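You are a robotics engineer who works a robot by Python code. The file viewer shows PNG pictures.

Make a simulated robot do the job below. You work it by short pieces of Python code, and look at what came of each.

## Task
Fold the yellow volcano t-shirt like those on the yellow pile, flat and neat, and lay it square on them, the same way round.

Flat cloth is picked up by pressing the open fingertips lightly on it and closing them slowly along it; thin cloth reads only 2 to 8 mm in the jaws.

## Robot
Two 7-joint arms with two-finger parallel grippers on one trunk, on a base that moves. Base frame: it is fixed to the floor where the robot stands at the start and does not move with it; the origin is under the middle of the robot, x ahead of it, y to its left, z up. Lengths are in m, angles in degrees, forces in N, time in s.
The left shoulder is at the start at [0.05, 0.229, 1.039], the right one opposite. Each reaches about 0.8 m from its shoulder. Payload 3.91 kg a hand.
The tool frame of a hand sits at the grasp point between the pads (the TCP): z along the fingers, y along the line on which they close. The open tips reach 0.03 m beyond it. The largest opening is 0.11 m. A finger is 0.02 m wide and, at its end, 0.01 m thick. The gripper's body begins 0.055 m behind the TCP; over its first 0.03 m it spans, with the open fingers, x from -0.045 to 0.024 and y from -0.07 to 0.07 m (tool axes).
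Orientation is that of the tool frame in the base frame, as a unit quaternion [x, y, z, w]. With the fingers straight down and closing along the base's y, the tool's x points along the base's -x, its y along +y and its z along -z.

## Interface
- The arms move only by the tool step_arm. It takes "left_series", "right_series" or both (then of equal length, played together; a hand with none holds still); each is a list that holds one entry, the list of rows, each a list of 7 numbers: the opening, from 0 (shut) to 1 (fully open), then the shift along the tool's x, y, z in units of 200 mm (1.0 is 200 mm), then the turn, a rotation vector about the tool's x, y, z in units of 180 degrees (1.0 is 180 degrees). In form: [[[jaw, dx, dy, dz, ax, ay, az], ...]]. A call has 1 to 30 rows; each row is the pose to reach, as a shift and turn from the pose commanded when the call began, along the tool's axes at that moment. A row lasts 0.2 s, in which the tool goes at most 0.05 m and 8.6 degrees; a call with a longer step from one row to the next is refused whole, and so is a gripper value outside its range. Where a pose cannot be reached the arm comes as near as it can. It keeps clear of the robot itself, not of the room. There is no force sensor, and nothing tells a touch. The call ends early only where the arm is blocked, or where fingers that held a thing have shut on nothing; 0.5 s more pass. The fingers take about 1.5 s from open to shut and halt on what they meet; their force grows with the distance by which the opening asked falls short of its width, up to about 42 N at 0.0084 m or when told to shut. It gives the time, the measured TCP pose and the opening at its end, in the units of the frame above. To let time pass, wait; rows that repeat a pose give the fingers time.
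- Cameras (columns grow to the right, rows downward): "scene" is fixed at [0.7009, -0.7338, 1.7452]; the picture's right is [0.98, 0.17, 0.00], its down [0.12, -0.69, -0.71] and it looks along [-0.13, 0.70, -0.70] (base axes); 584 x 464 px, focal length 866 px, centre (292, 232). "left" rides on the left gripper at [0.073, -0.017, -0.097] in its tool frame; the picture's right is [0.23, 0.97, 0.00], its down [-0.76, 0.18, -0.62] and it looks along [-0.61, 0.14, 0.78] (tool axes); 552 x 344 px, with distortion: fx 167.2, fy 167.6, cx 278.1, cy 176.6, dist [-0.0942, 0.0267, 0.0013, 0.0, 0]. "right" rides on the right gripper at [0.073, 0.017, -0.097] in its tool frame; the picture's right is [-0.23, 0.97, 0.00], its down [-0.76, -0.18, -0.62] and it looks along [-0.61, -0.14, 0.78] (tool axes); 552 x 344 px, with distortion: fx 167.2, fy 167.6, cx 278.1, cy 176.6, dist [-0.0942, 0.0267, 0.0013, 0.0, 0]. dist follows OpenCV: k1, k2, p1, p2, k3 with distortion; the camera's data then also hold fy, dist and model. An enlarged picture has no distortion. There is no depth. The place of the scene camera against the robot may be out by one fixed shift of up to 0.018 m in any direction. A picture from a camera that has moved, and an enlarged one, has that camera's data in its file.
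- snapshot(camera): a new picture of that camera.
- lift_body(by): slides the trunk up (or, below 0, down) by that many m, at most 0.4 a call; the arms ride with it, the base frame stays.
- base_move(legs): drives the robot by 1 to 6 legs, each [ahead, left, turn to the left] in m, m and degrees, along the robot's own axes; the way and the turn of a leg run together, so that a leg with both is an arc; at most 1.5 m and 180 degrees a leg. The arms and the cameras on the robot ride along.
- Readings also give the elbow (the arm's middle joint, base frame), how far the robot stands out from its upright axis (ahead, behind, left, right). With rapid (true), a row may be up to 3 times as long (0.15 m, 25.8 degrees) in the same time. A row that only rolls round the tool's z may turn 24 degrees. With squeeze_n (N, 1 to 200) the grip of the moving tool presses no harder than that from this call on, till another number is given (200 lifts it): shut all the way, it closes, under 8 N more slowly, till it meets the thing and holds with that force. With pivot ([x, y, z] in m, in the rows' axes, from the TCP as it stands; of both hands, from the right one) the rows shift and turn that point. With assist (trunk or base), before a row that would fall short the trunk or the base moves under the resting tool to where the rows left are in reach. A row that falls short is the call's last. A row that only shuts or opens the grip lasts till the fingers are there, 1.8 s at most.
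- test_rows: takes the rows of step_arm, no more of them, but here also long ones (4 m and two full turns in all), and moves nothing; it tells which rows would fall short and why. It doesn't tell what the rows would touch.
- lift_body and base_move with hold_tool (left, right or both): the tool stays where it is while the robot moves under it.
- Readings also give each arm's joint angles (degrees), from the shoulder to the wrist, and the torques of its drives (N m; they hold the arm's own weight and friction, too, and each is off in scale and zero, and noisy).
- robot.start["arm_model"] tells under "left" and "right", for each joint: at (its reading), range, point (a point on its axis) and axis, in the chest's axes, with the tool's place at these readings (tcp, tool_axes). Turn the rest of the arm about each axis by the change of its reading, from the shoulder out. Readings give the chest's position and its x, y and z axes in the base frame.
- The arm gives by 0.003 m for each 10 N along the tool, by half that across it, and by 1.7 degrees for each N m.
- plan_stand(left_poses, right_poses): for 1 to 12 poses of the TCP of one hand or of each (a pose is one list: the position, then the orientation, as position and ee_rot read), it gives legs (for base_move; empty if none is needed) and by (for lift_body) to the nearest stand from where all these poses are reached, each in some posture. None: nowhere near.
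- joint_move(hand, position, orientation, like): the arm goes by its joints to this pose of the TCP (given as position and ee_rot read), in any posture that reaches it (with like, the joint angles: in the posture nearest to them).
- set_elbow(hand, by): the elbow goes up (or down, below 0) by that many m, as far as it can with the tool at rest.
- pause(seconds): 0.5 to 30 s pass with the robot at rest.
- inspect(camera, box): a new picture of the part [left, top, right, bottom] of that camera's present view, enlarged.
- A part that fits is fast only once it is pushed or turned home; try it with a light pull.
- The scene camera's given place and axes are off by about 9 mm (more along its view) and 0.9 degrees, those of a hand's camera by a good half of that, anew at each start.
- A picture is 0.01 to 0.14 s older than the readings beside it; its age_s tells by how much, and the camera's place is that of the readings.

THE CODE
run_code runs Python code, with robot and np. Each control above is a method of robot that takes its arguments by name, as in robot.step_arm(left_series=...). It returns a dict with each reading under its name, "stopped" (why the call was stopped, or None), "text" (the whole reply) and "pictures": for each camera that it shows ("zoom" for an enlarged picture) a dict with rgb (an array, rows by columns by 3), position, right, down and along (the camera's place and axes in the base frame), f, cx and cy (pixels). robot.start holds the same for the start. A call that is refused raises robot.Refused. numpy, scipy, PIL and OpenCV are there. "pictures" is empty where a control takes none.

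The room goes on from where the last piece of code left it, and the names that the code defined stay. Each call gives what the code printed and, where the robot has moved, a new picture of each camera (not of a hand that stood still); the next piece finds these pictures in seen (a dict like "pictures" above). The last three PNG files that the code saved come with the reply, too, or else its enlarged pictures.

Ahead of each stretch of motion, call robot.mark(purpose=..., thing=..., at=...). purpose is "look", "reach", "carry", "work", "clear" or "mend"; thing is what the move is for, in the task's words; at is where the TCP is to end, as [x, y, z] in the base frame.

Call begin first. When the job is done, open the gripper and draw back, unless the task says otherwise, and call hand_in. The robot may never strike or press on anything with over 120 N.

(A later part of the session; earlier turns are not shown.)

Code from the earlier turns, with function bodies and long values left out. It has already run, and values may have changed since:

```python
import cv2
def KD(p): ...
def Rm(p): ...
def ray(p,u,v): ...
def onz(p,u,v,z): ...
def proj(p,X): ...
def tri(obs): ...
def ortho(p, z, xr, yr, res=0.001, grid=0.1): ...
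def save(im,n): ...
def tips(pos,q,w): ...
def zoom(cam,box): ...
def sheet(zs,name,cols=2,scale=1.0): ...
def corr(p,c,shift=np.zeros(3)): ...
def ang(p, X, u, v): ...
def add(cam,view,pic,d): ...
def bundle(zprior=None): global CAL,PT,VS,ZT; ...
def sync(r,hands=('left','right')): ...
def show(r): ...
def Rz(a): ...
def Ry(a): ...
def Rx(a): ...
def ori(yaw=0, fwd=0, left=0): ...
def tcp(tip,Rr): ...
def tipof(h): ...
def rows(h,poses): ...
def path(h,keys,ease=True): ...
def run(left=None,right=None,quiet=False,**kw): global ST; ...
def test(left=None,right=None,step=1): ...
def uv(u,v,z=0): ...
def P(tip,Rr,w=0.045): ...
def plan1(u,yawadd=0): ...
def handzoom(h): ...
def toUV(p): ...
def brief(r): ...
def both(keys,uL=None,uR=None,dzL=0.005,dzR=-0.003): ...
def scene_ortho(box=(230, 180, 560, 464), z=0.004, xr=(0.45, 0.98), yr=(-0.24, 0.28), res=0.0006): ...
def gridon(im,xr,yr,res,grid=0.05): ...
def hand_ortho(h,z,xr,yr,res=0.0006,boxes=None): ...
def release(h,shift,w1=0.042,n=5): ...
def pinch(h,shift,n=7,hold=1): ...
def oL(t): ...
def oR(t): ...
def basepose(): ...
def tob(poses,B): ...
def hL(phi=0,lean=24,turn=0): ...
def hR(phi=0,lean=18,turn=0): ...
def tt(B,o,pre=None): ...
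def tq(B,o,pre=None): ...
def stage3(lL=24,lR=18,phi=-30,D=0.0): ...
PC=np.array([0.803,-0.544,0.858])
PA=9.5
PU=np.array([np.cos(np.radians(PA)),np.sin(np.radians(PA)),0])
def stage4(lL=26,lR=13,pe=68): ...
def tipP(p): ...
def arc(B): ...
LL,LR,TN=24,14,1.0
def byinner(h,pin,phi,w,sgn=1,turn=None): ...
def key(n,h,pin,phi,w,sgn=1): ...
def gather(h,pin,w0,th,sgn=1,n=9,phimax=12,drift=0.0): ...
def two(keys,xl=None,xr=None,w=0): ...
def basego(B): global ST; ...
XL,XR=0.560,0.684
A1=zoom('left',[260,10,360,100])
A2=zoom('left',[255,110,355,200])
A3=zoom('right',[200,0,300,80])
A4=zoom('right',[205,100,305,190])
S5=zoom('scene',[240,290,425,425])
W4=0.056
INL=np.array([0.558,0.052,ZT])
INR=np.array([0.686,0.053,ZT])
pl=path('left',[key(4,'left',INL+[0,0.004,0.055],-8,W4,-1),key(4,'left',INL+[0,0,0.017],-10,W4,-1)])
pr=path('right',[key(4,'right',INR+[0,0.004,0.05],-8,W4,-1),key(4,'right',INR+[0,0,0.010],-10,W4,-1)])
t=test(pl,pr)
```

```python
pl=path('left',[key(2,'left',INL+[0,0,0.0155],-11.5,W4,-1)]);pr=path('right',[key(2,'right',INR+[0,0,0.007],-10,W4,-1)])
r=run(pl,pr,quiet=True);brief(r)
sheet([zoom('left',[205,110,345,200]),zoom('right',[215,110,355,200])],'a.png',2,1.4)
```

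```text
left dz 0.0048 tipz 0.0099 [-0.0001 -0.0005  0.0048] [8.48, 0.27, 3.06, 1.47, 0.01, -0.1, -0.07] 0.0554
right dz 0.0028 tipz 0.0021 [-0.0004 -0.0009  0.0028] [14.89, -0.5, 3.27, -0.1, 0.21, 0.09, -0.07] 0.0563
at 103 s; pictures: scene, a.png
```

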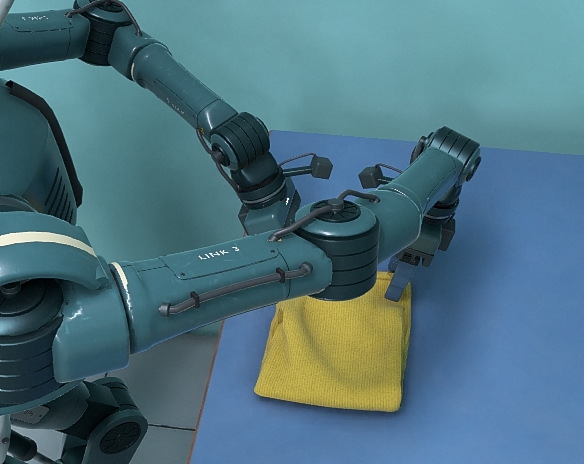

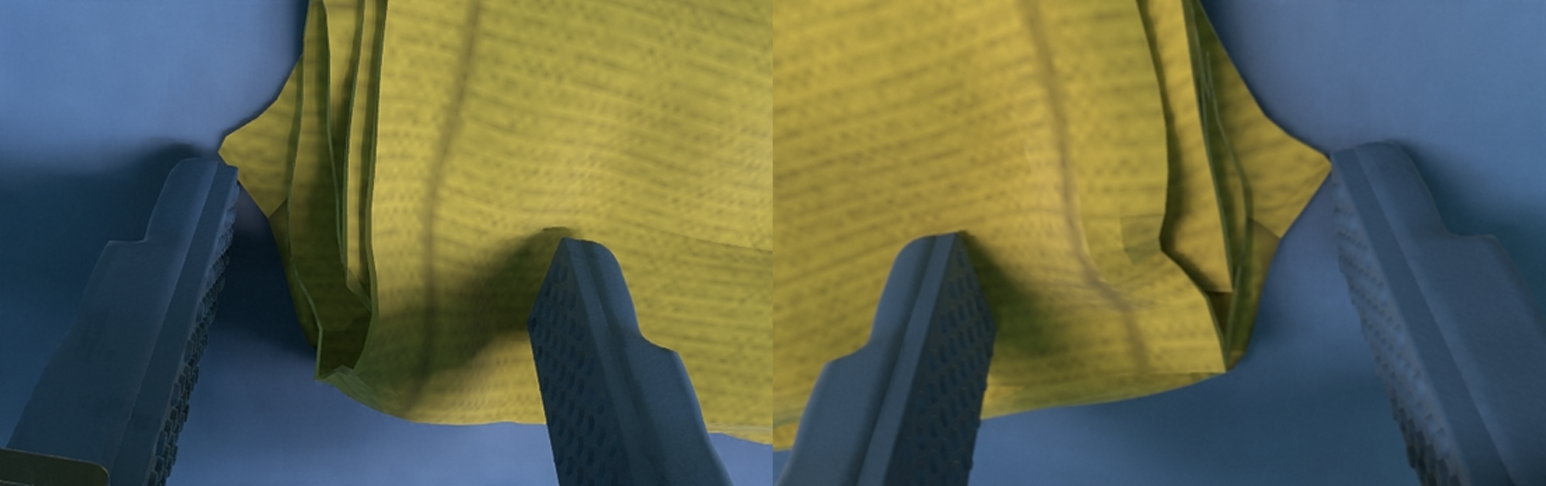

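```python
robot.mark(purpose='work',thing='folded yellow volcano t-shirt, pinch the open end',at=[0.546,0.07,0.84])
def gather(h,pin,w0,th,sgn=1,n=10,phimax=12,wmin=0.008):
    out=[]
    for i in range(1,n+1):
        w=w0*(1-i/n); we=max(w,wmin); phi=sgn*min(phimax,np.degrees(np.arcsin(min(1,th/(we+0.008)))))
        t_,R_=byinner(h,np.array(pin)+[0,0,0.00003*i],phi,we,sgn); out.append((tcp(t_,R_),R_,w/0.11))
    return out
pl=gather('left',INL+[0,0,0.0155],W4,0.0102,-1,10,22,0.013);pr=gather('right',INR+[0,0,0.0065],W4,0.0107,-1,10,22,0.013)
t=test(pl,pr)
if 'every row' in t['text']:
    r=run(pl,pr,quiet=True);brief(r)
    sheet([zoom('left',[190,40,400,200]),zoom('right',[160,40,370,200])],'a.png',2,1.4)
```

```text
every row is in reach
left dz 0.0030 tipz 0.0134 [-0.     -0.0014  0.003 ] [9.47, 0.17, 3.24, 2.27, -0.04, 0.14, -0.14] 0.0075
right dz 0.0023 tipz 0.0044 [-0.0002 -0.0011  0.0023] [16.01, -0.93, 1.04, -0.68, 0.05, 0.02, -0.07] 0.0085
at 114 s; pictures: scene, right, left, a.png
```

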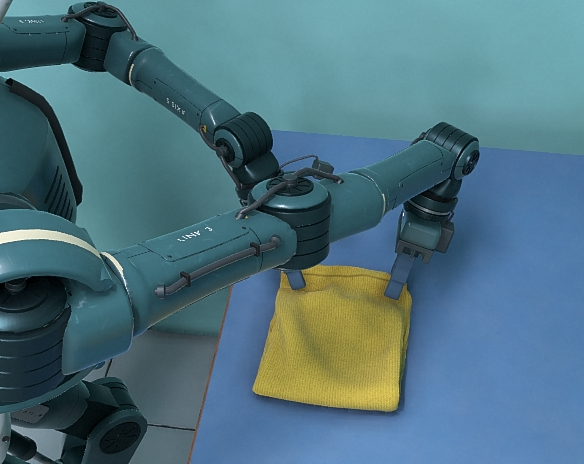

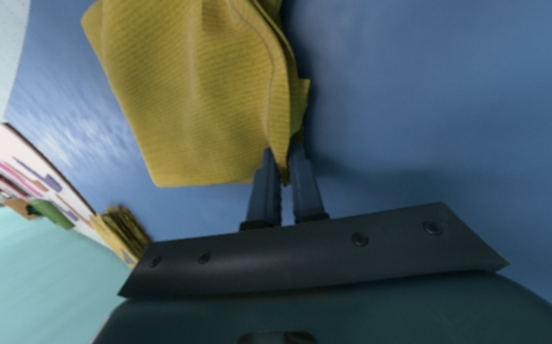

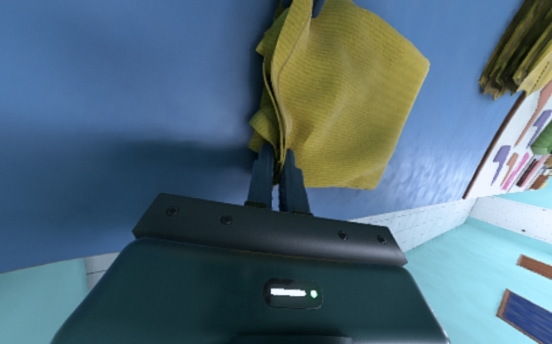

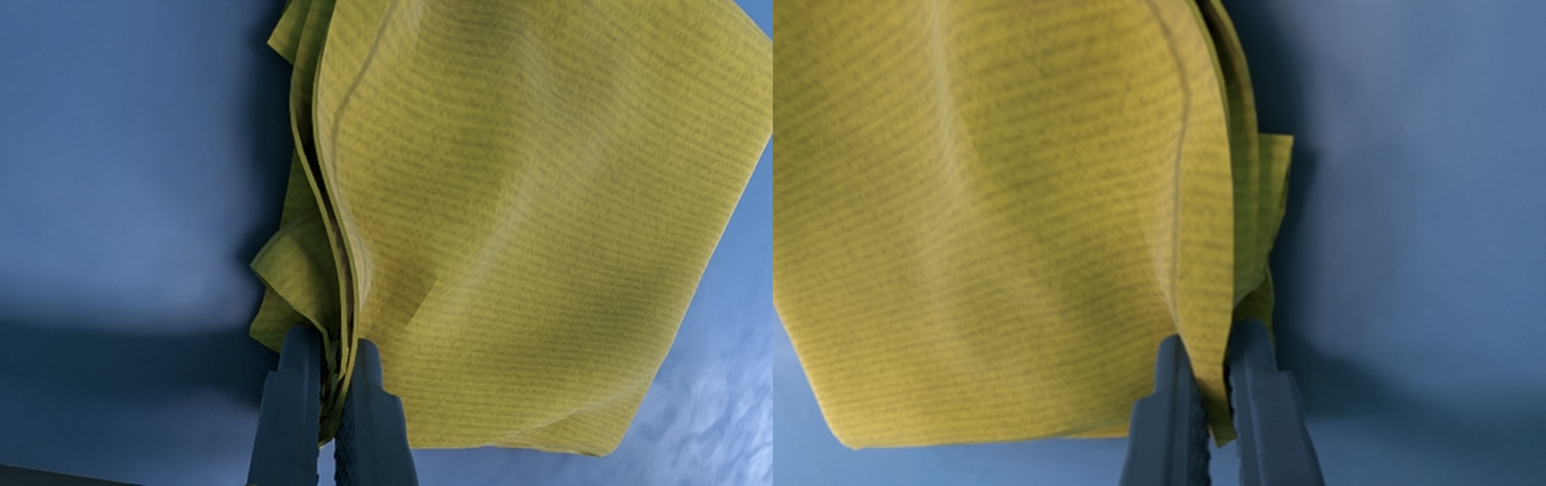

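```python
robot.mark(purpose='carry',thing='folded yellow volcano t-shirt, to the yellow pile',at=[0.80,-0.48,0.89])
XL,XR=0.558,0.686; DZL,DZR=0.008,0.0
pl,pr=two([(3,0.054,0.03,-20),(4,0.035,0.09,-12)])
t=test(pl,pr)
if 'every row' in t['text']:
    r=run(pl,pr,quiet=True);brief(r)
    sheet([zoom('left',[190,0,450,200]),zoom('right',[110,0,370,200])],'a.png',2,1.4)
    sheet([zoom('scene',[240,220,440,425])],'c.png',1,1.4)
```

```text
every row is in reach
left dz 0.0008 tipz 0.0980 [ 0.0001 -0.0007  0.0008] [11.5, -0.89, 5.91, 1.97, -0.09, -0.45, -0.18] 0.007
right dz 0.0010 tipz 0.0900 [ 0.     -0.0005  0.001 ] [16.36, 0.18, 4.99, -1.02, 0.15, 0.24, -0.1] 0.0078
at 117 s; pictures: scene, right, left, a.png, c.png
```

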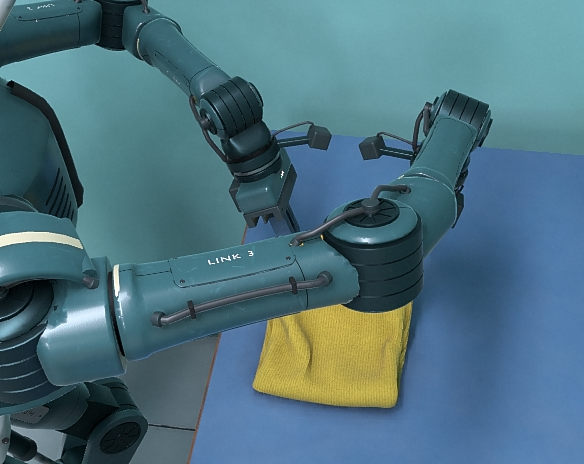

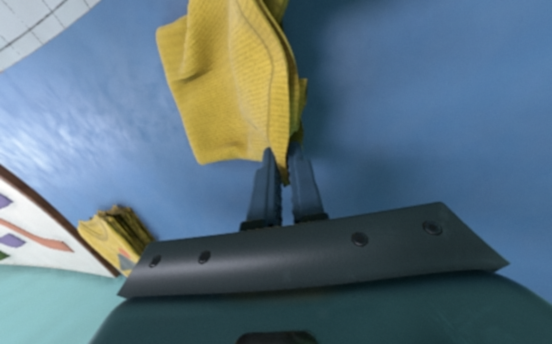

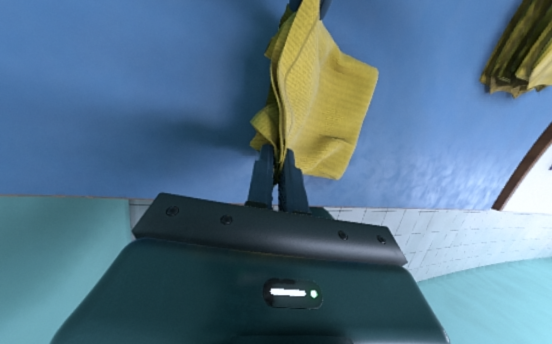

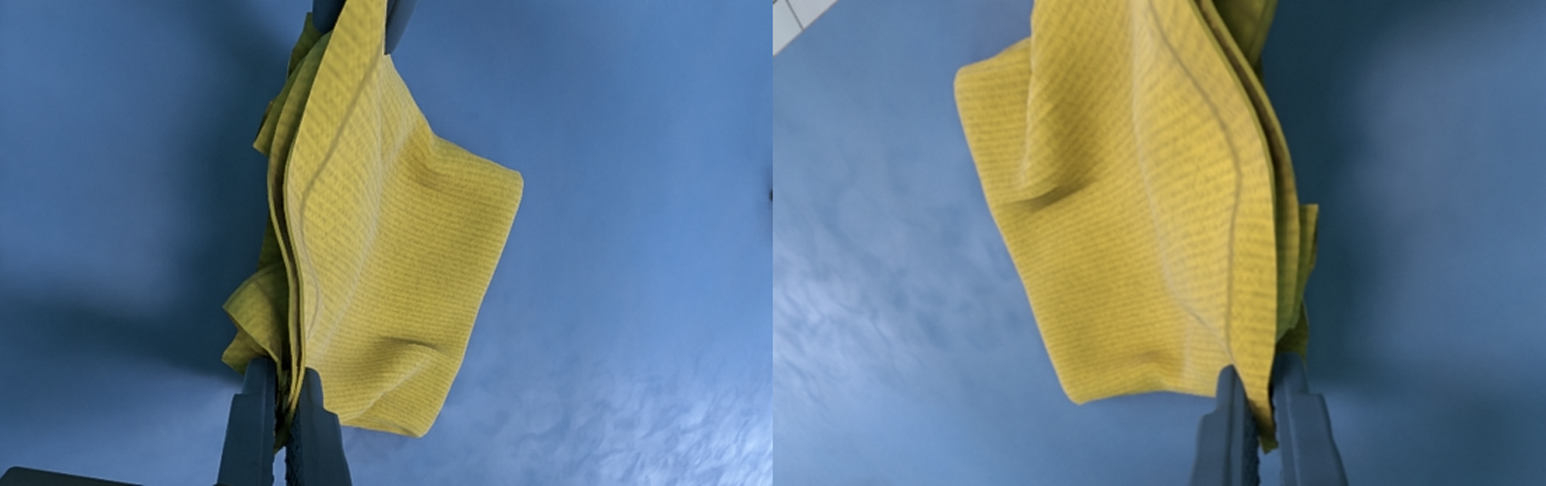

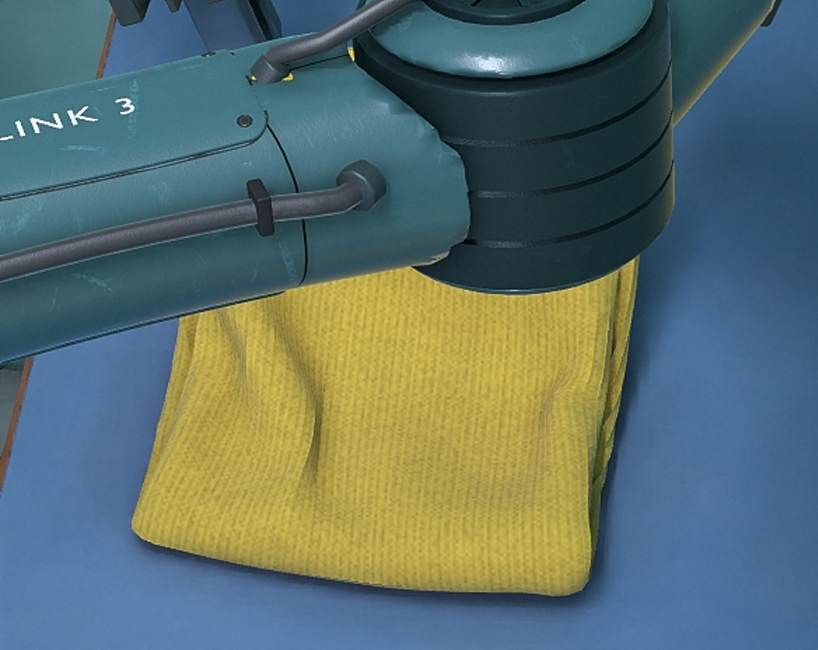

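```python
HS=0.064
def pair(mid,turn,phi,hs=None):
    hs=HS if hs is None else hs
    e=Rz(turn).apply([1,0,0]); mid=np.array(mid,float)
    return (mid-e*hs+[0,0,DZL],hL(phi,LL,turn)),(mid+e*hs+[0,0,DZR],hR(phi,LR,turn))
def twop(keys,w=0):
    ks=[(n,pair(m,t_,p)) for n,m,t_,p in keys]
    return path('left',[(n,a[0],a[1],w) for n,(a,b) in ks]),path('right',[(n,b[0],b[1],w) for n,(a,b) in ks])
B4=(0.255,-0.51,1.1595,6)
c,hd=basepose(); dh=hd-B4[3]
goal=PC+PU*(-0.06); goal[2]=ZT+0.32
g=c+Rz(dh).apply(goal-np.array(B4[:3])); print(g,PA-90+dh)
pl,pr=twop([(6,[0.622,-0.03,ZT+0.20],1,0),(4,[0.625,-0.035,ZT+0.27],-8,8),(9,g,PA-90+dh,25)])
t=test(pl,pr)
# the lay-down as seen from the new stand
def lay(pe=55):
    return [(8,PC+PU*0.25+[0,0,0.235],PA-90,58),(6,PC+PU*0.15+[0,0,0.11],PA-90,pe),(6,PC+PU*0.05+[0,0,0.025],PA-90,pe),(4,PC+PU*-0.04+[0,0,0.04],PA-90,pe-5)]
for z in(1.16,1.10,1.06):
    for pe in(48,55,62):
        ks=[pair(m,t_,p) for n,m,t_,p in lay(pe)]
        o={'left':[P(*a,0) for a,b in ks],'right':[P(*b,0) for a,b in ks]}
        print(z,pe,tq((B4[0],B4[1],z,B4[3]),o,(pl[::3]+pl[-1:],pr[::3]+pr[-1:])))
```

```text
[0.64165112 0.03655598 1.11951695] -48.1
every row is in reach
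1.16 48 OK
1.16 55 left  row 11 (row 11: joint 5 at its end (1 is at the shoulder); short by 0.009 m and 0.0 degre
1.16 62 left  row 11, 12 (row 11: joint 5 at its end (1 is at the shoulder); short by 0.088 m and 0.0 d
1.1 48 OK
1.1 55 OK
1.1 62 left  row 11 (row 11: joint 5 at its end (1 is at the shoulder); short by 0.028 m and 0.0 degre
1.06 48 OK
1.06 55 OK
1.06 62 OK
at 117 s; pictures: scene
```

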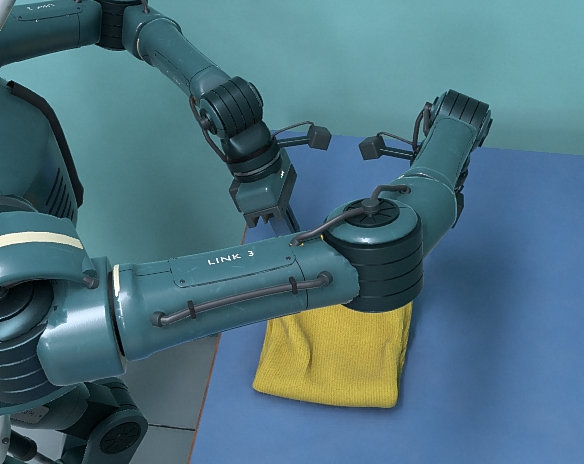

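```python
r=run(pl,pr); 
sheet([zoom('left',[130,0,450,200]),zoom('right',[110,0,430,200])],'a.png',2,1.4)
sheet([zoom('scene',[200,80,480,380])],'c.png',1,1.6)
```

```text
t 121.5 stopped None
left [0.5822, 0.0847, 1.1532] cmd [0.5821 0.0855 1.1524] q [0.856, -0.427, 0.27, -0.111] w 0.0067 
   j [96.9, 21.9, -69.5, 103.2, -99.9, 84.6, -10.0] tq [13.6, -0.7, 5.78, 0.12, -0.48, -0.34, -0.14] elbow [0.2689, 0.2799, 1.2011]
right [0.6802, -0.0264, 1.1462] cmd [ 0.6801 -0.0247  1.1459] q [0.37, 0.896, 0.245, -0.024] w 0.0074 
   j [119.7, 52.5, -97.2, 110.4, -79.0, 73.0, -37.2] tq [11.8, -1.59, 6.14, -1.98, -0.13, -0.37, -0.05] elbow [0.672, -0.4091, 1.258]
base [0.2036, -0.1841, 38.4] chest [0.2054, -0.1883, 1.1589] out [0.51, 0.3, 0.39, 0.52]
at 122 s; pictures: scene, right, left, a.png, c.png
```

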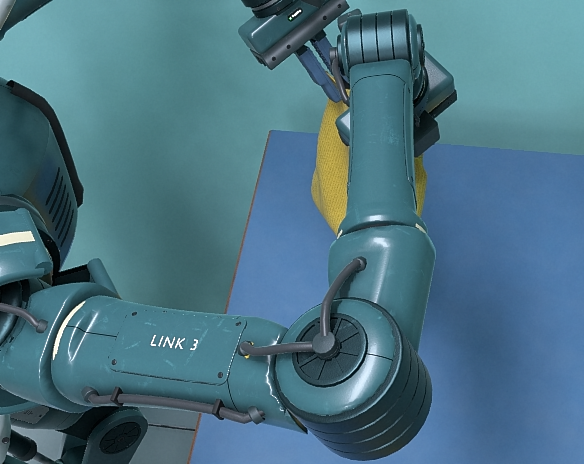

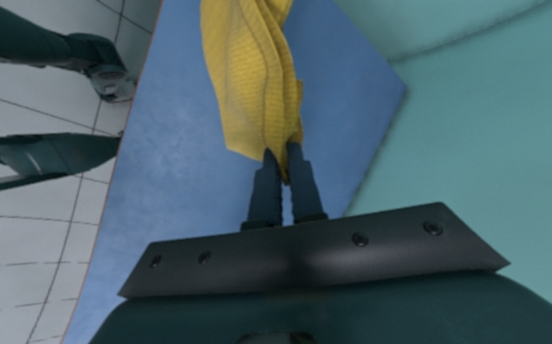

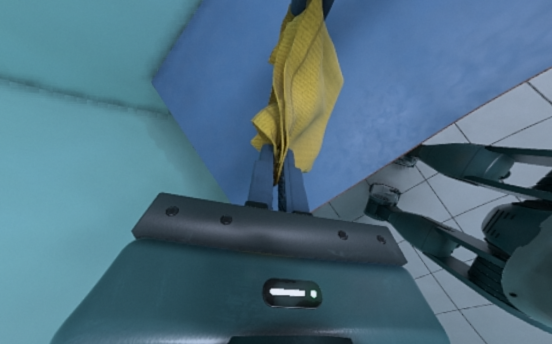

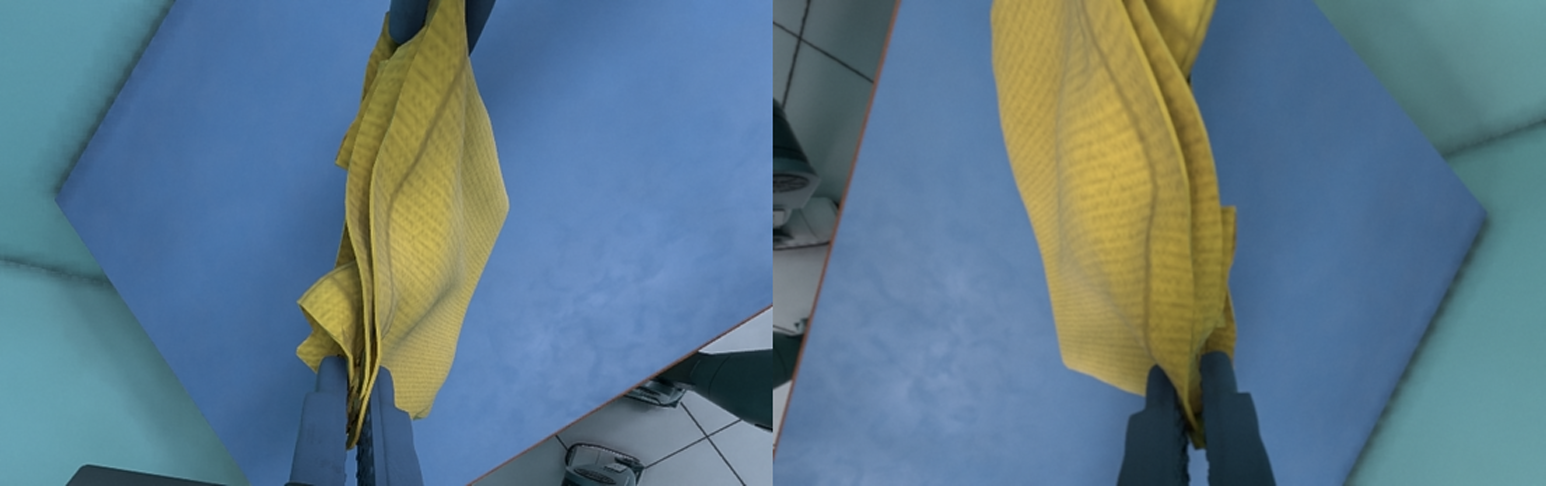

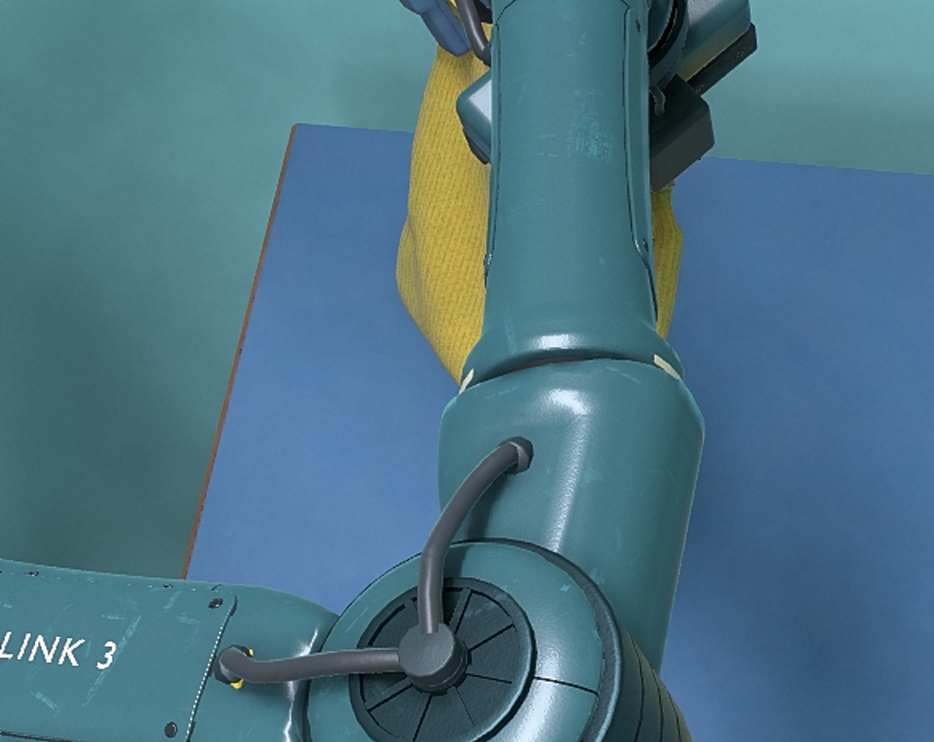

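```python
print(arc(B4)); r=basego(B4); show(r)
if not r['stopped']:
    r=robot.lift_body(by=-0.08,hold_tool='both'); ST=r; sync(r); show(r)
sheet([zoom('left',[0,0,400,250]),zoom('right',[150,0,552,250])],'a.png',2,1.4)
```

```text
[-0.07664534584160486, -0.32085142810938216, -32.4]
t 125.8 stopped None
left [0.7235, -0.4755, 1.153] cmd [ 0.7235 -0.4755  1.153 ] q [0.707, -0.644, 0.29, -0.034] w 0.0067 
   j [96.8, 21.9, -69.5, 103.2, -99.9, 84.5, -10.2] tq [12.66, 0.26, 5.84, 0.11, -0.36, -0.43, -0.17] elbow [0.5569, -0.1451, 1.201]
right [0.7499, -0.6212, 1.1464] cmd [ 0.7499 -0.6212  1.1464] q [0.597, 0.763, 0.244, 0.042] w 0.007 
   j [119.7, 52.5, -97.1, 110.4, -79.0, 73.0, -37.3] tq [11.19, -2.66, 5.73, -1.84, -0.21, -0.46, 0.0] elbow [0.545, -0.9432, 1.258]
base [0.2605, -0.5127, 7.4] chest [0.2597, -0.5137, 1.1589] out [0.51, 0.3, 0.39, 0.52]
t 128.1 stopped None
left [0.7236, -0.475, 1.1531] cmd [ 0.7236 -0.475   1.1531] q [0.707, -0.644, 0.29, -0.034] w 0.0067 
   j [104.9, 18.4, -64.8, 93.9, -93.0, 90.6, -14.1] tq [12.56, 0.43, 5.14, 0.0, -0.37, -0.52, -0.15] elbow [0.5551, -0.163, 1.1649]
right [0.7496, -0.6203, 1.1469] cmd [ 0.7496 -0.6203  1.1469] q [0.597, 0.764, 0.243, 0.043] w 0.007 
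   j [126.1, 48.2, -92.8, 100.9, -71.4, 81.9, -40.8] tq [11.02, -1.8, 5.13, -2.24, -0.3, -0.56, -0.02] elbow [0.544, -0.927, 1.21]
base [0.2605, -0.5124, 7.4] chest [0.2596, -0.513, 1.0802] out [0.51, 0.3, 0.38, 0.51]
at 130 s; pictures: scene, right, left, a.png
```

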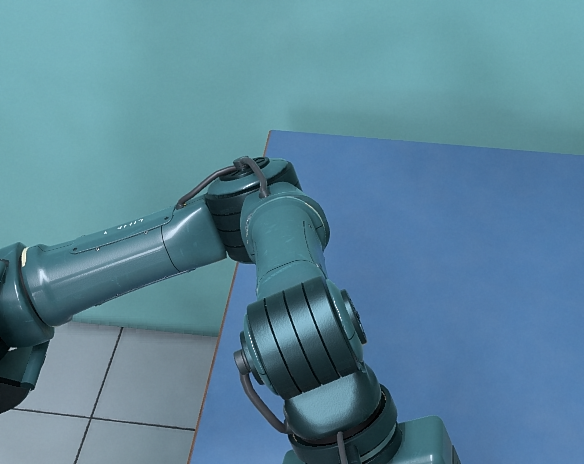

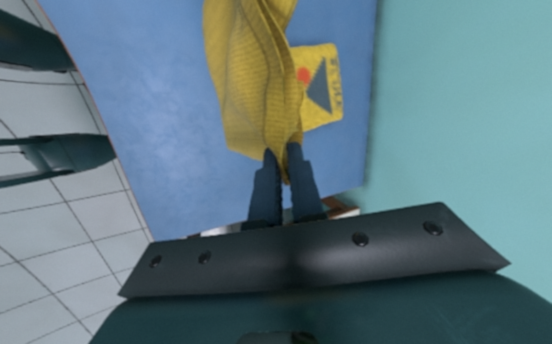

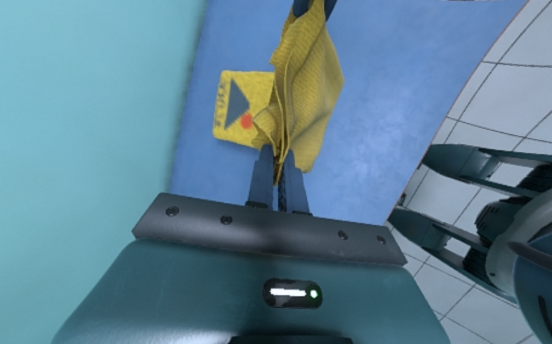

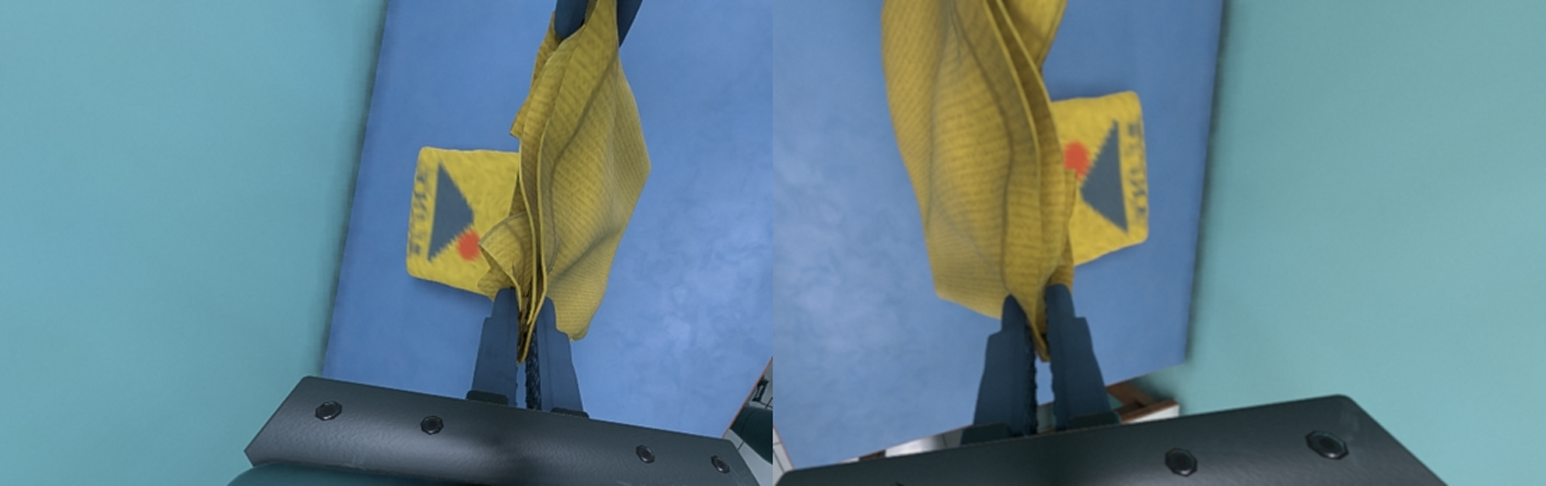

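```python
VSH={'left':np.array([0.001,-0.002,-0.003]),'right':np.array([-0.001,0.002,0.003])}
save(np.hstack([hand_ortho('left',0.856-ZT,(0.72,1.10),(-0.68,-0.36),0.0005,[[190,40,300,170]]),hand_ortho('right',0.856-ZT,(0.72,1.10),(-0.68,-0.36),0.0005,[[270,25,370,145]])]),'p.png')
BL=zoom('left',[240,0,400,200]);BR=zoom('right',[170,0,330,200]);print(sheet([BL,BR],'a.png',2,1.4),BL['rgb'].shape)
cl,cr=corr(seen['left'],CAL['left'],VSH['left']),corr(seen['right'],CAL['right'],VSH['right'])
print(tri([(cl,344,82),(cr,226,147)]))
for z in(0.90,0.92,0.94): print(z,onz(cl,311,171,z),onz(cl,344,82,z),onz(cr,226,147,z),onz(cr,203,45,z))
print(tipof('left'),tipof('right'))
```

```text
(552, 347) (347, 552, 3)
(array([ 0.72449923, -0.62603622,  0.94767607]), [0.0017, 0.0017])
0.9 [ 0.71423015 -0.4499397   0.9       ] [ 0.73092141 -0.6420881   0.9       ] [ 0.72541367 -0.63383225  0.9       ] [ 0.70996159 -0.4561432   0.9       ]
0.92 [ 0.71314298 -0.45338576  0.92      ] [ 0.72893585 -0.63519194  0.92      ] [ 0.72432209 -0.63072666  0.92      ] [ 0.70975909 -0.46326144  0.92      ]
0.94 [ 0.71205582 -0.45683182  0.94      ] [ 0.7269503  -0.62829579  0.94      ] [ 0.72323052 -0.62762108  0.94      ] [ 0.70955659 -0.47037969  0.94      ]
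[ 0.73721773 -0.48476487  1.12821617] [ 0.76026468 -0.61071076  1.12055022]
at 135 s; pictures: p.png, a.png
```

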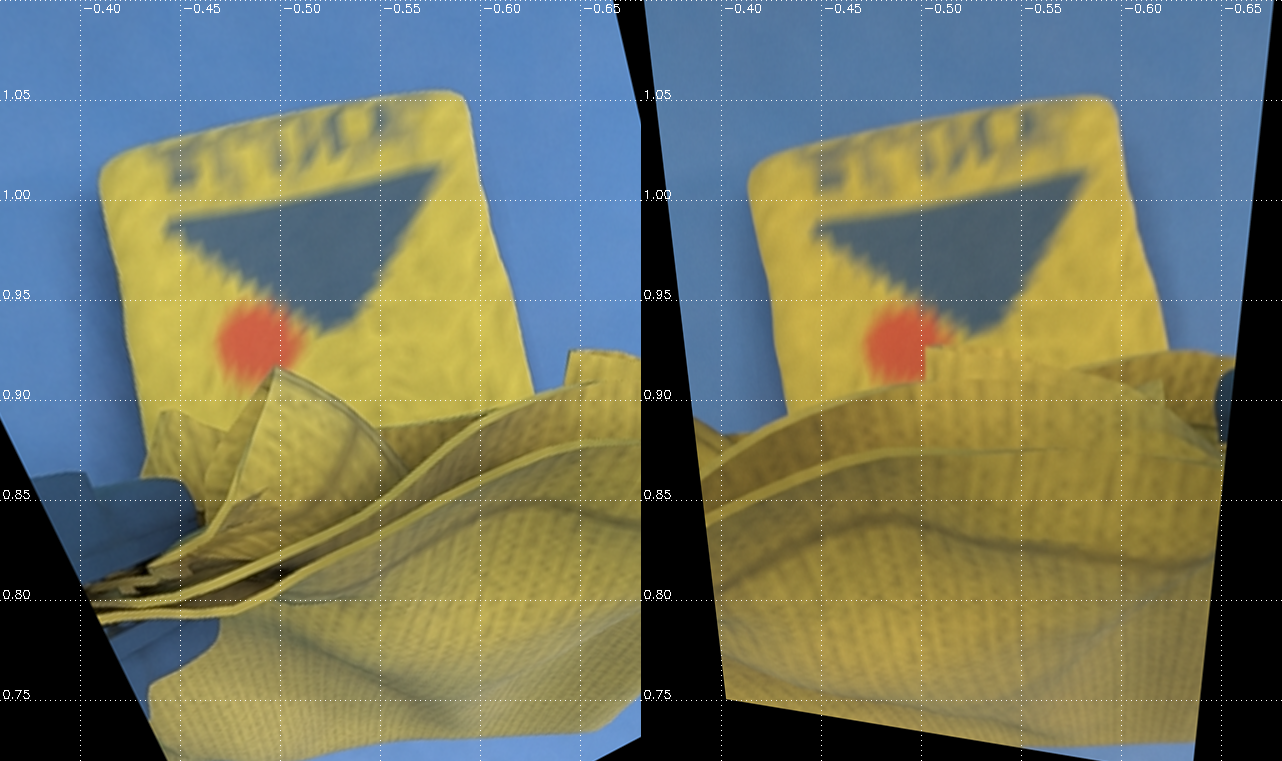

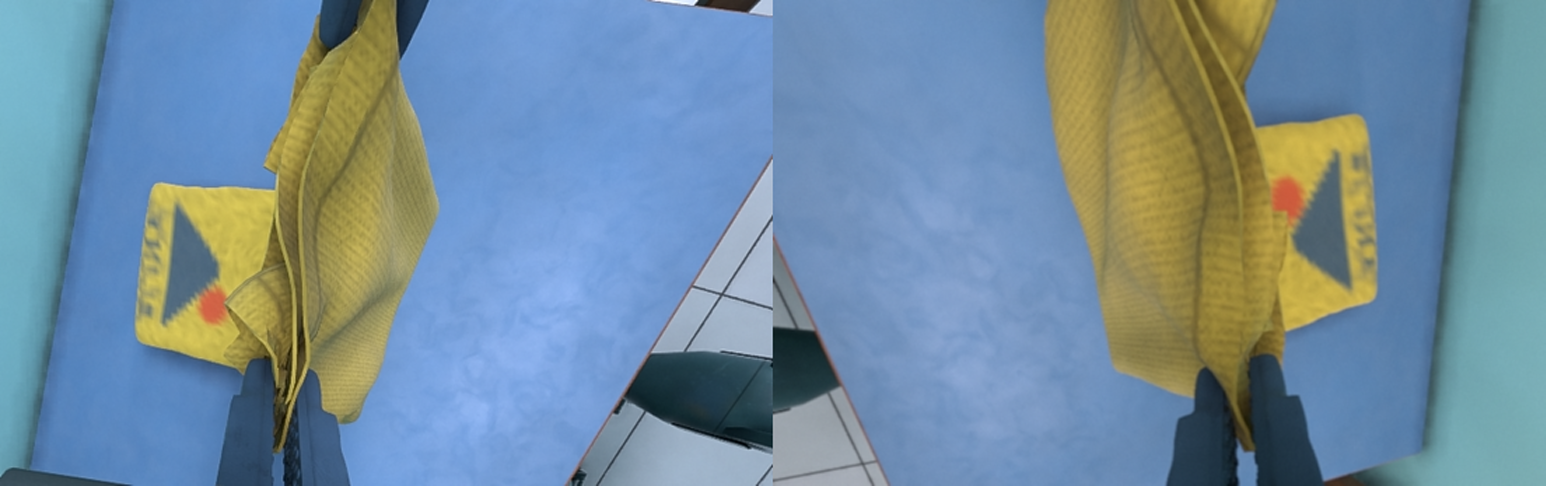

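```python
PA=9.8; PU=np.array([np.cos(np.radians(PA)),np.sin(np.radians(PA)),0]);PV=np.array([-PU[1],PU[0],0])
PC=np.array([0.803,-0.5445,0.857])
def S(s,h,v=0): return PC+PU*s+PV*v+[0,0,h]
VO=-0.003
pl,pr=twop([(7,S(0.13,0.25,VO),PA-90,45),(7,S(0.268,0.222,VO),PA-90,58)])
t=test(pl,pr)
if 'every row' in t['text']:
    r=run(pl,pr)
    sheet([zoom('left',[200,0,552,250]),zoom('right',[0,0,352,250])],'a.png',2,1.4)
```

```text
every row is in reach
t 141.6 stopped None
left [1.0304, -0.4304, 1.1004] cmd [ 1.0317 -0.4307  1.1015] q [-0.59, 0.629, -0.443, 0.245] w 0.0066 
   j [100.3, -14.6, -67.9, 4.3, -100.3, 40.9, -85.2] tq [18.01, 1.06, -0.4, 3.0, -0.09, -0.93, -0.12] elbow [0.579, -0.3379, 1.1399]
right [1.0562, -0.5765, 1.0939] cmd [ 1.0554 -0.5763  1.0944] q [0.515, 0.701, 0.437, 0.229] w 0.0067 
   j [101.2, 17.8, -90.8, 38.8, -88.6, 40.9, -77.6] tq [19.43, -0.33, 4.59, -0.47, 0.03, -0.89, -0.09] elbow [0.6409, -0.772, 1.1382]
base [0.2605, -0.5124, 7.4] chest [0.2596, -0.513, 1.0798] out [0.82, 0.3, 0.3, 0.36]
at 143 s; pictures: scene, right, left, a.png
```

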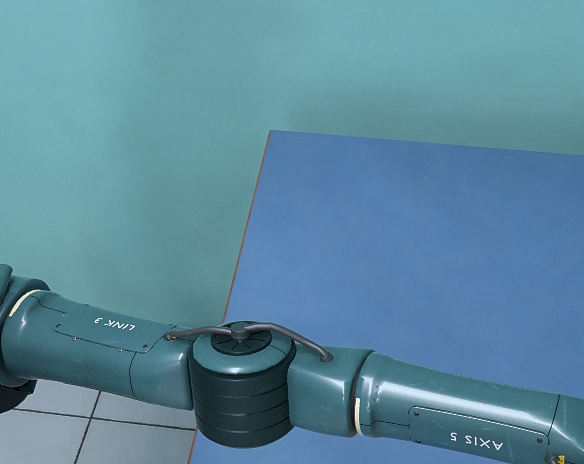

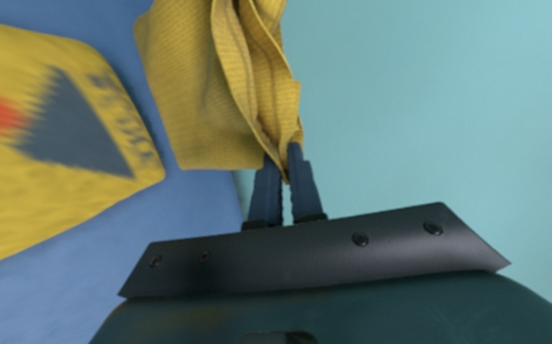

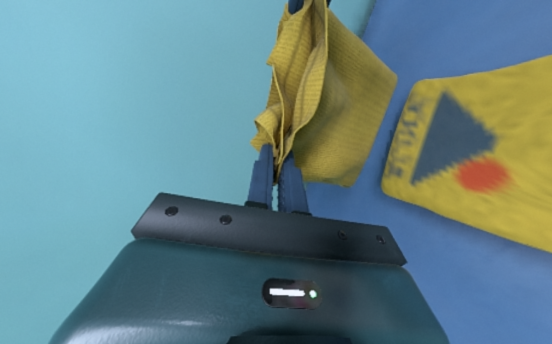

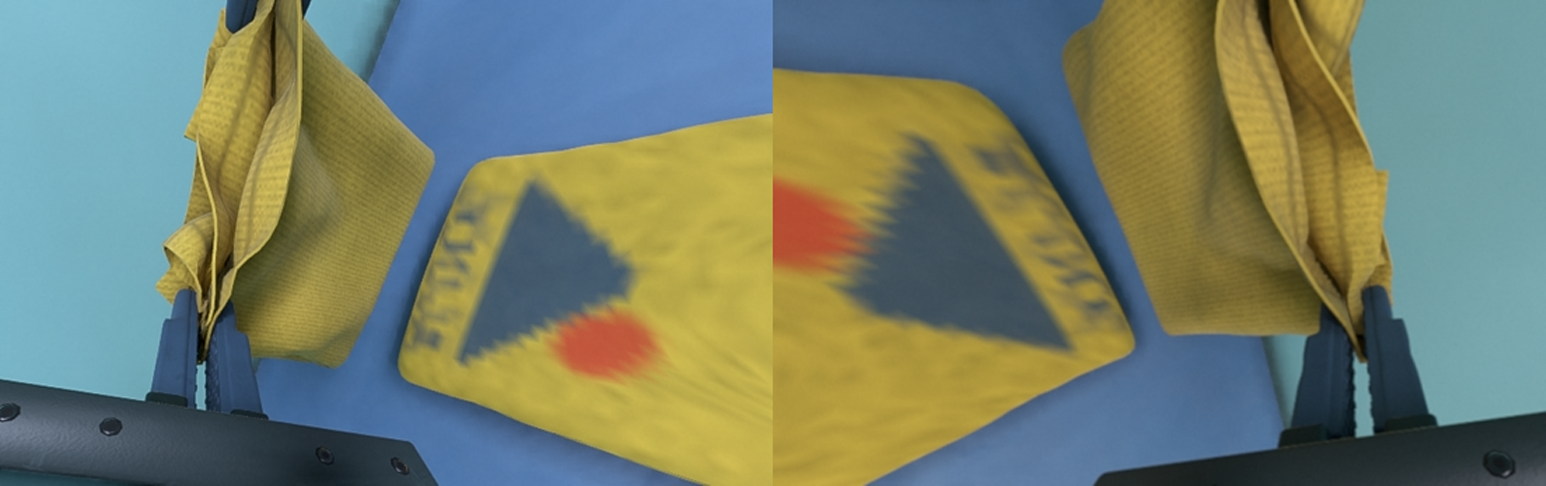

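```python
cl,cr=corr(seen['left'],CAL['left'],VSH['left']),corr(seen['right'],CAL['right'],VSH['right'])
def sv(p): d=p-PC; return np.round([d@PU,d@PV,d[2]],4)
for n,a,b in(('botR',(397,77),(180,169)),('botL',(348,186),(135,27)),('pileR',(415,81),(165,176)),('pileL',(383,189),(85,42)),('volR',(445,91),(134,179)),('volL',(411,186),(55,64))):
    X,e=tri([(cl,*a),(cr,*b)]); print(n,sv(X),e)
print(sv(tipof('left')),sv(tipof('right')))
```

```text
botR [ 0.2491 -0.0793  0.049 ] [0.0009, 0.0009]
botL [0.2726 0.0959 0.0482] [0.0008, 0.0008]
pileR [ 0.2355 -0.0867  0.0135] [0.0007, 0.0007]
pileL [0.2268 0.0843 0.0228] [0.0001, 0.0001]
volR [ 0.1986 -0.0738  0.0036] [0.0002, 0.0002]
volL [0.1967 0.0682 0.0016] [0.001, 0.001]
[0.268 0.061 0.23 ] [ 0.268 -0.067  0.222]
at 143 s; pictures: none, as the robot has not moved
```

```python
VO=-0.005
pl,pr=twop([(3,S(0.25,0.185,VO),PA-90.5,58),(4,S(0.195,0.145,VO),PA-91,58),(4,S(0.135,0.10,VO),PA-91,58)])
t=test(pl,pr)
if 'every row' in t['text']:
    r=run(pl,pr,quiet=True);brief(r)
    sheet([zoom('left',[170,0,552,260]),zoom('right',[0,0,382,260])],'a.png',2,1.4)
```

```text
every row is in reach
left dz 0.0003 tipz 0.1644 [-0.0006  0.0003  0.0003] [15.61, -0.45, 6.07, 1.36, -0.54, -0.54, -0.18] 0.0066
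right dz 0.0004 tipz 0.1564 [0.0001 0.     0.0004] [14.81, 0.32, 7.04, -0.18, -0.53, -0.39, 0.02] 0.0067
at 146 s; pictures: scene, right, left, a.png
```

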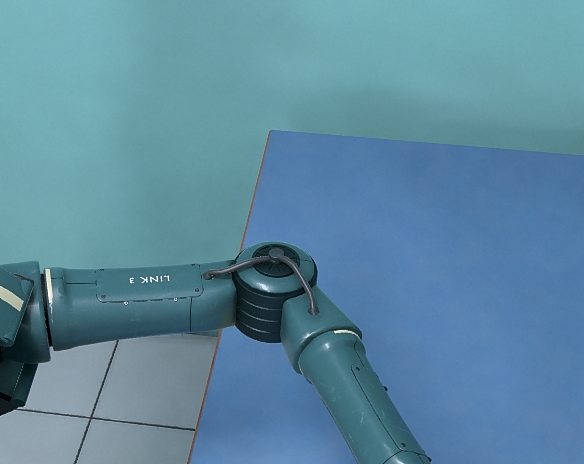

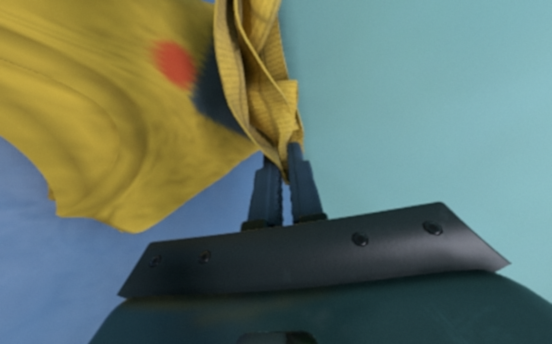

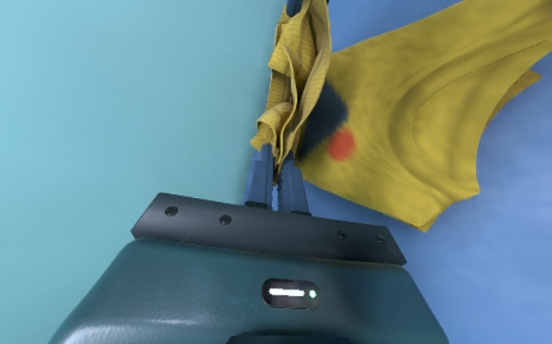

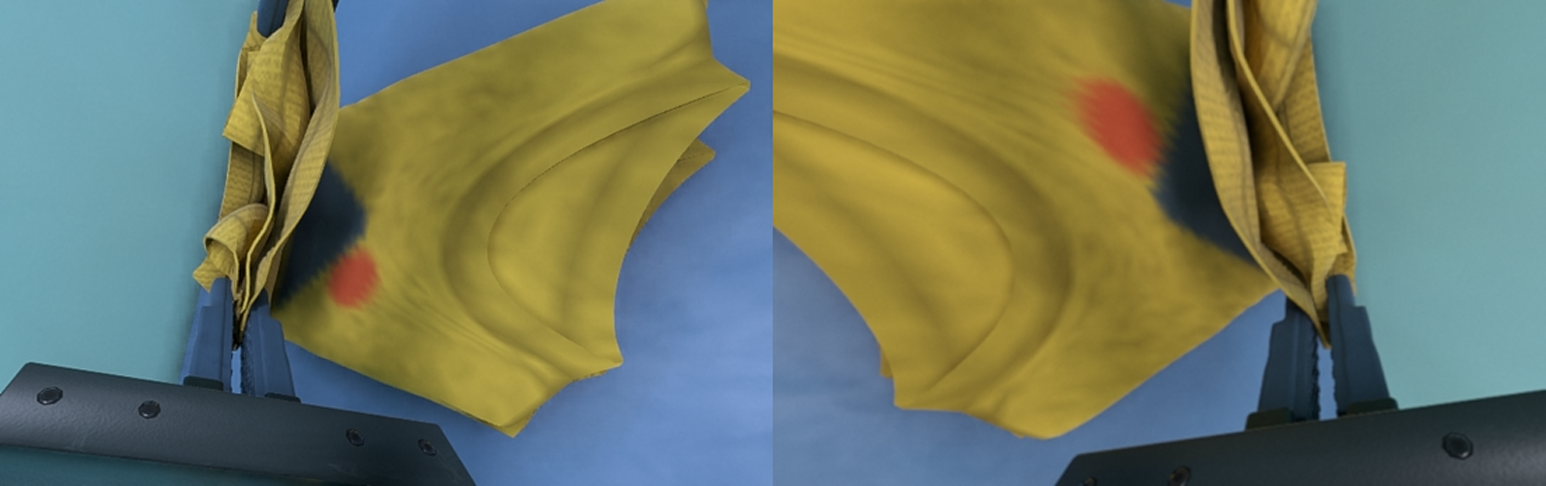

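```python
def pile_ortho(h,z,boxes=None,res=0.0005,sr=(-0.05,0.30),vr=(-0.15,0.15)):
    ss=np.arange(sr[1],sr[0],-res); vs=np.arange(vr[1],vr[0],-res); Vv,Ss=np.meshgrid(vs,ss)
    X=PC+Ss.reshape(-1,1)*PU+Vv.reshape(-1,1)*PV+[0,0,z]; acc=np.zeros(Ss.shape+(3,),np.uint8)
    for b in boxes or ([0,0,290,180],[262,0,552,180],[0,110,290,290],[262,110,552,290]):
        p=corr(zoom(h,b),CAL[h],VSH[h]); uv_=proj(p,X).astype(np.float32); u_,v_=uv_[:,0].reshape(Ss.shape),uv_[:,1].reshape(Ss.shape)
        im=cv2.remap(np.ascontiguousarray(p['rgb']),u_,v_,cv2.INTER_CUBIC); m=(u_>1)&(v_>1)&(u_<p['rgb'].shape[1]-2)&(v_<p['rgb'].shape[0]-2); acc[m]=im[m]
    return gridon(acc,sr,vr,res)
save(np.hstack([pile_ortho('left',-0.003),pile_ortho('right',-0.003)]),'p.png')
cl,cr=corr(seen['left'],CAL['left'],VSH['left']),corr(seen['right'],CAL['right'],VSH['right'])
X,e=tri([(cl,342,144),(cr,174,62)]);print(sv(X),e)
```

```text
[0.1251 0.0309 0.0106] [0.0025, 0.0025]
at 146 s; pictures: p.png
```

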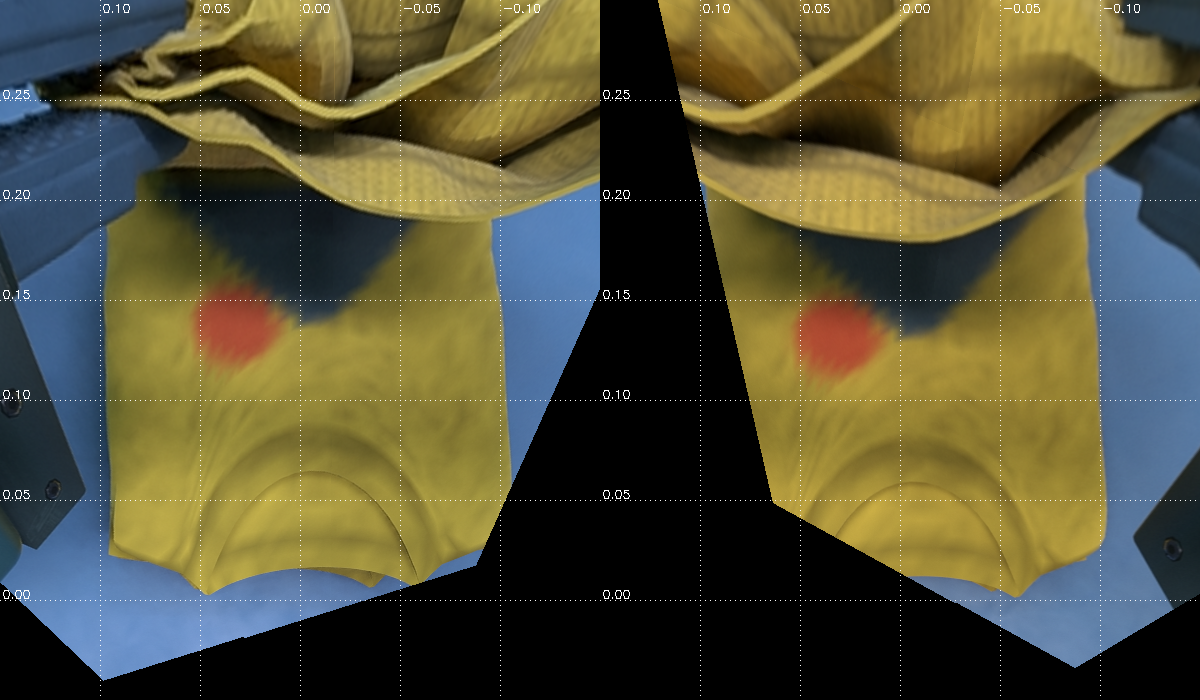

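```python
VO=-0.004
pl,pr=twop([(4,S(0.088,0.056,VO),PA-90.5,58),(3,S(0.062,0.028,VO),PA-90,58),(3,S(0.048,0.017,VO),PA-90,58)])
t=test(pl,pr)
if 'every row' in t['text']:
    r=run(pl,pr)
    sheet([zoom('left',[130,0,450,220]),zoom('right',[110,0,430,220])],'a.png',2,1.4)
```

```text
every row is in reach
t 148.8 stopped None
left [0.8149, -0.4684, 0.8966] cmd [ 0.8151 -0.4691  0.8965] q [-0.589, 0.628, -0.446, 0.247] w 0.0067 
   j [71.1, 23.6, -85.3, 102.9, -162.7, 58.9, -6.4] tq [11.47, -1.15, 4.82, 2.61, -0.24, -0.2, -0.13] elbow [0.541, -0.139, 0.989]
right [0.8396, -0.6148, 0.8894] cmd [ 0.8388 -0.6147  0.8894] q [0.514, 0.701, 0.438, 0.228] w 0.0069 
   j [83.2, 54.5, -99.8, 112.9, -157.3, 41.9, -7.9] tq [12.07, 0.43, 6.28, 0.79, -0.44, -0.19, -0.05] elbow [0.5609, -0.9478, 1.055]
base [0.2605, -0.5124, 7.4] chest [0.2593, -0.5131, 1.0821] out [0.6, 0.3, 0.39, 0.53]
at 150 s; pictures: scene, right, left, a.png
```

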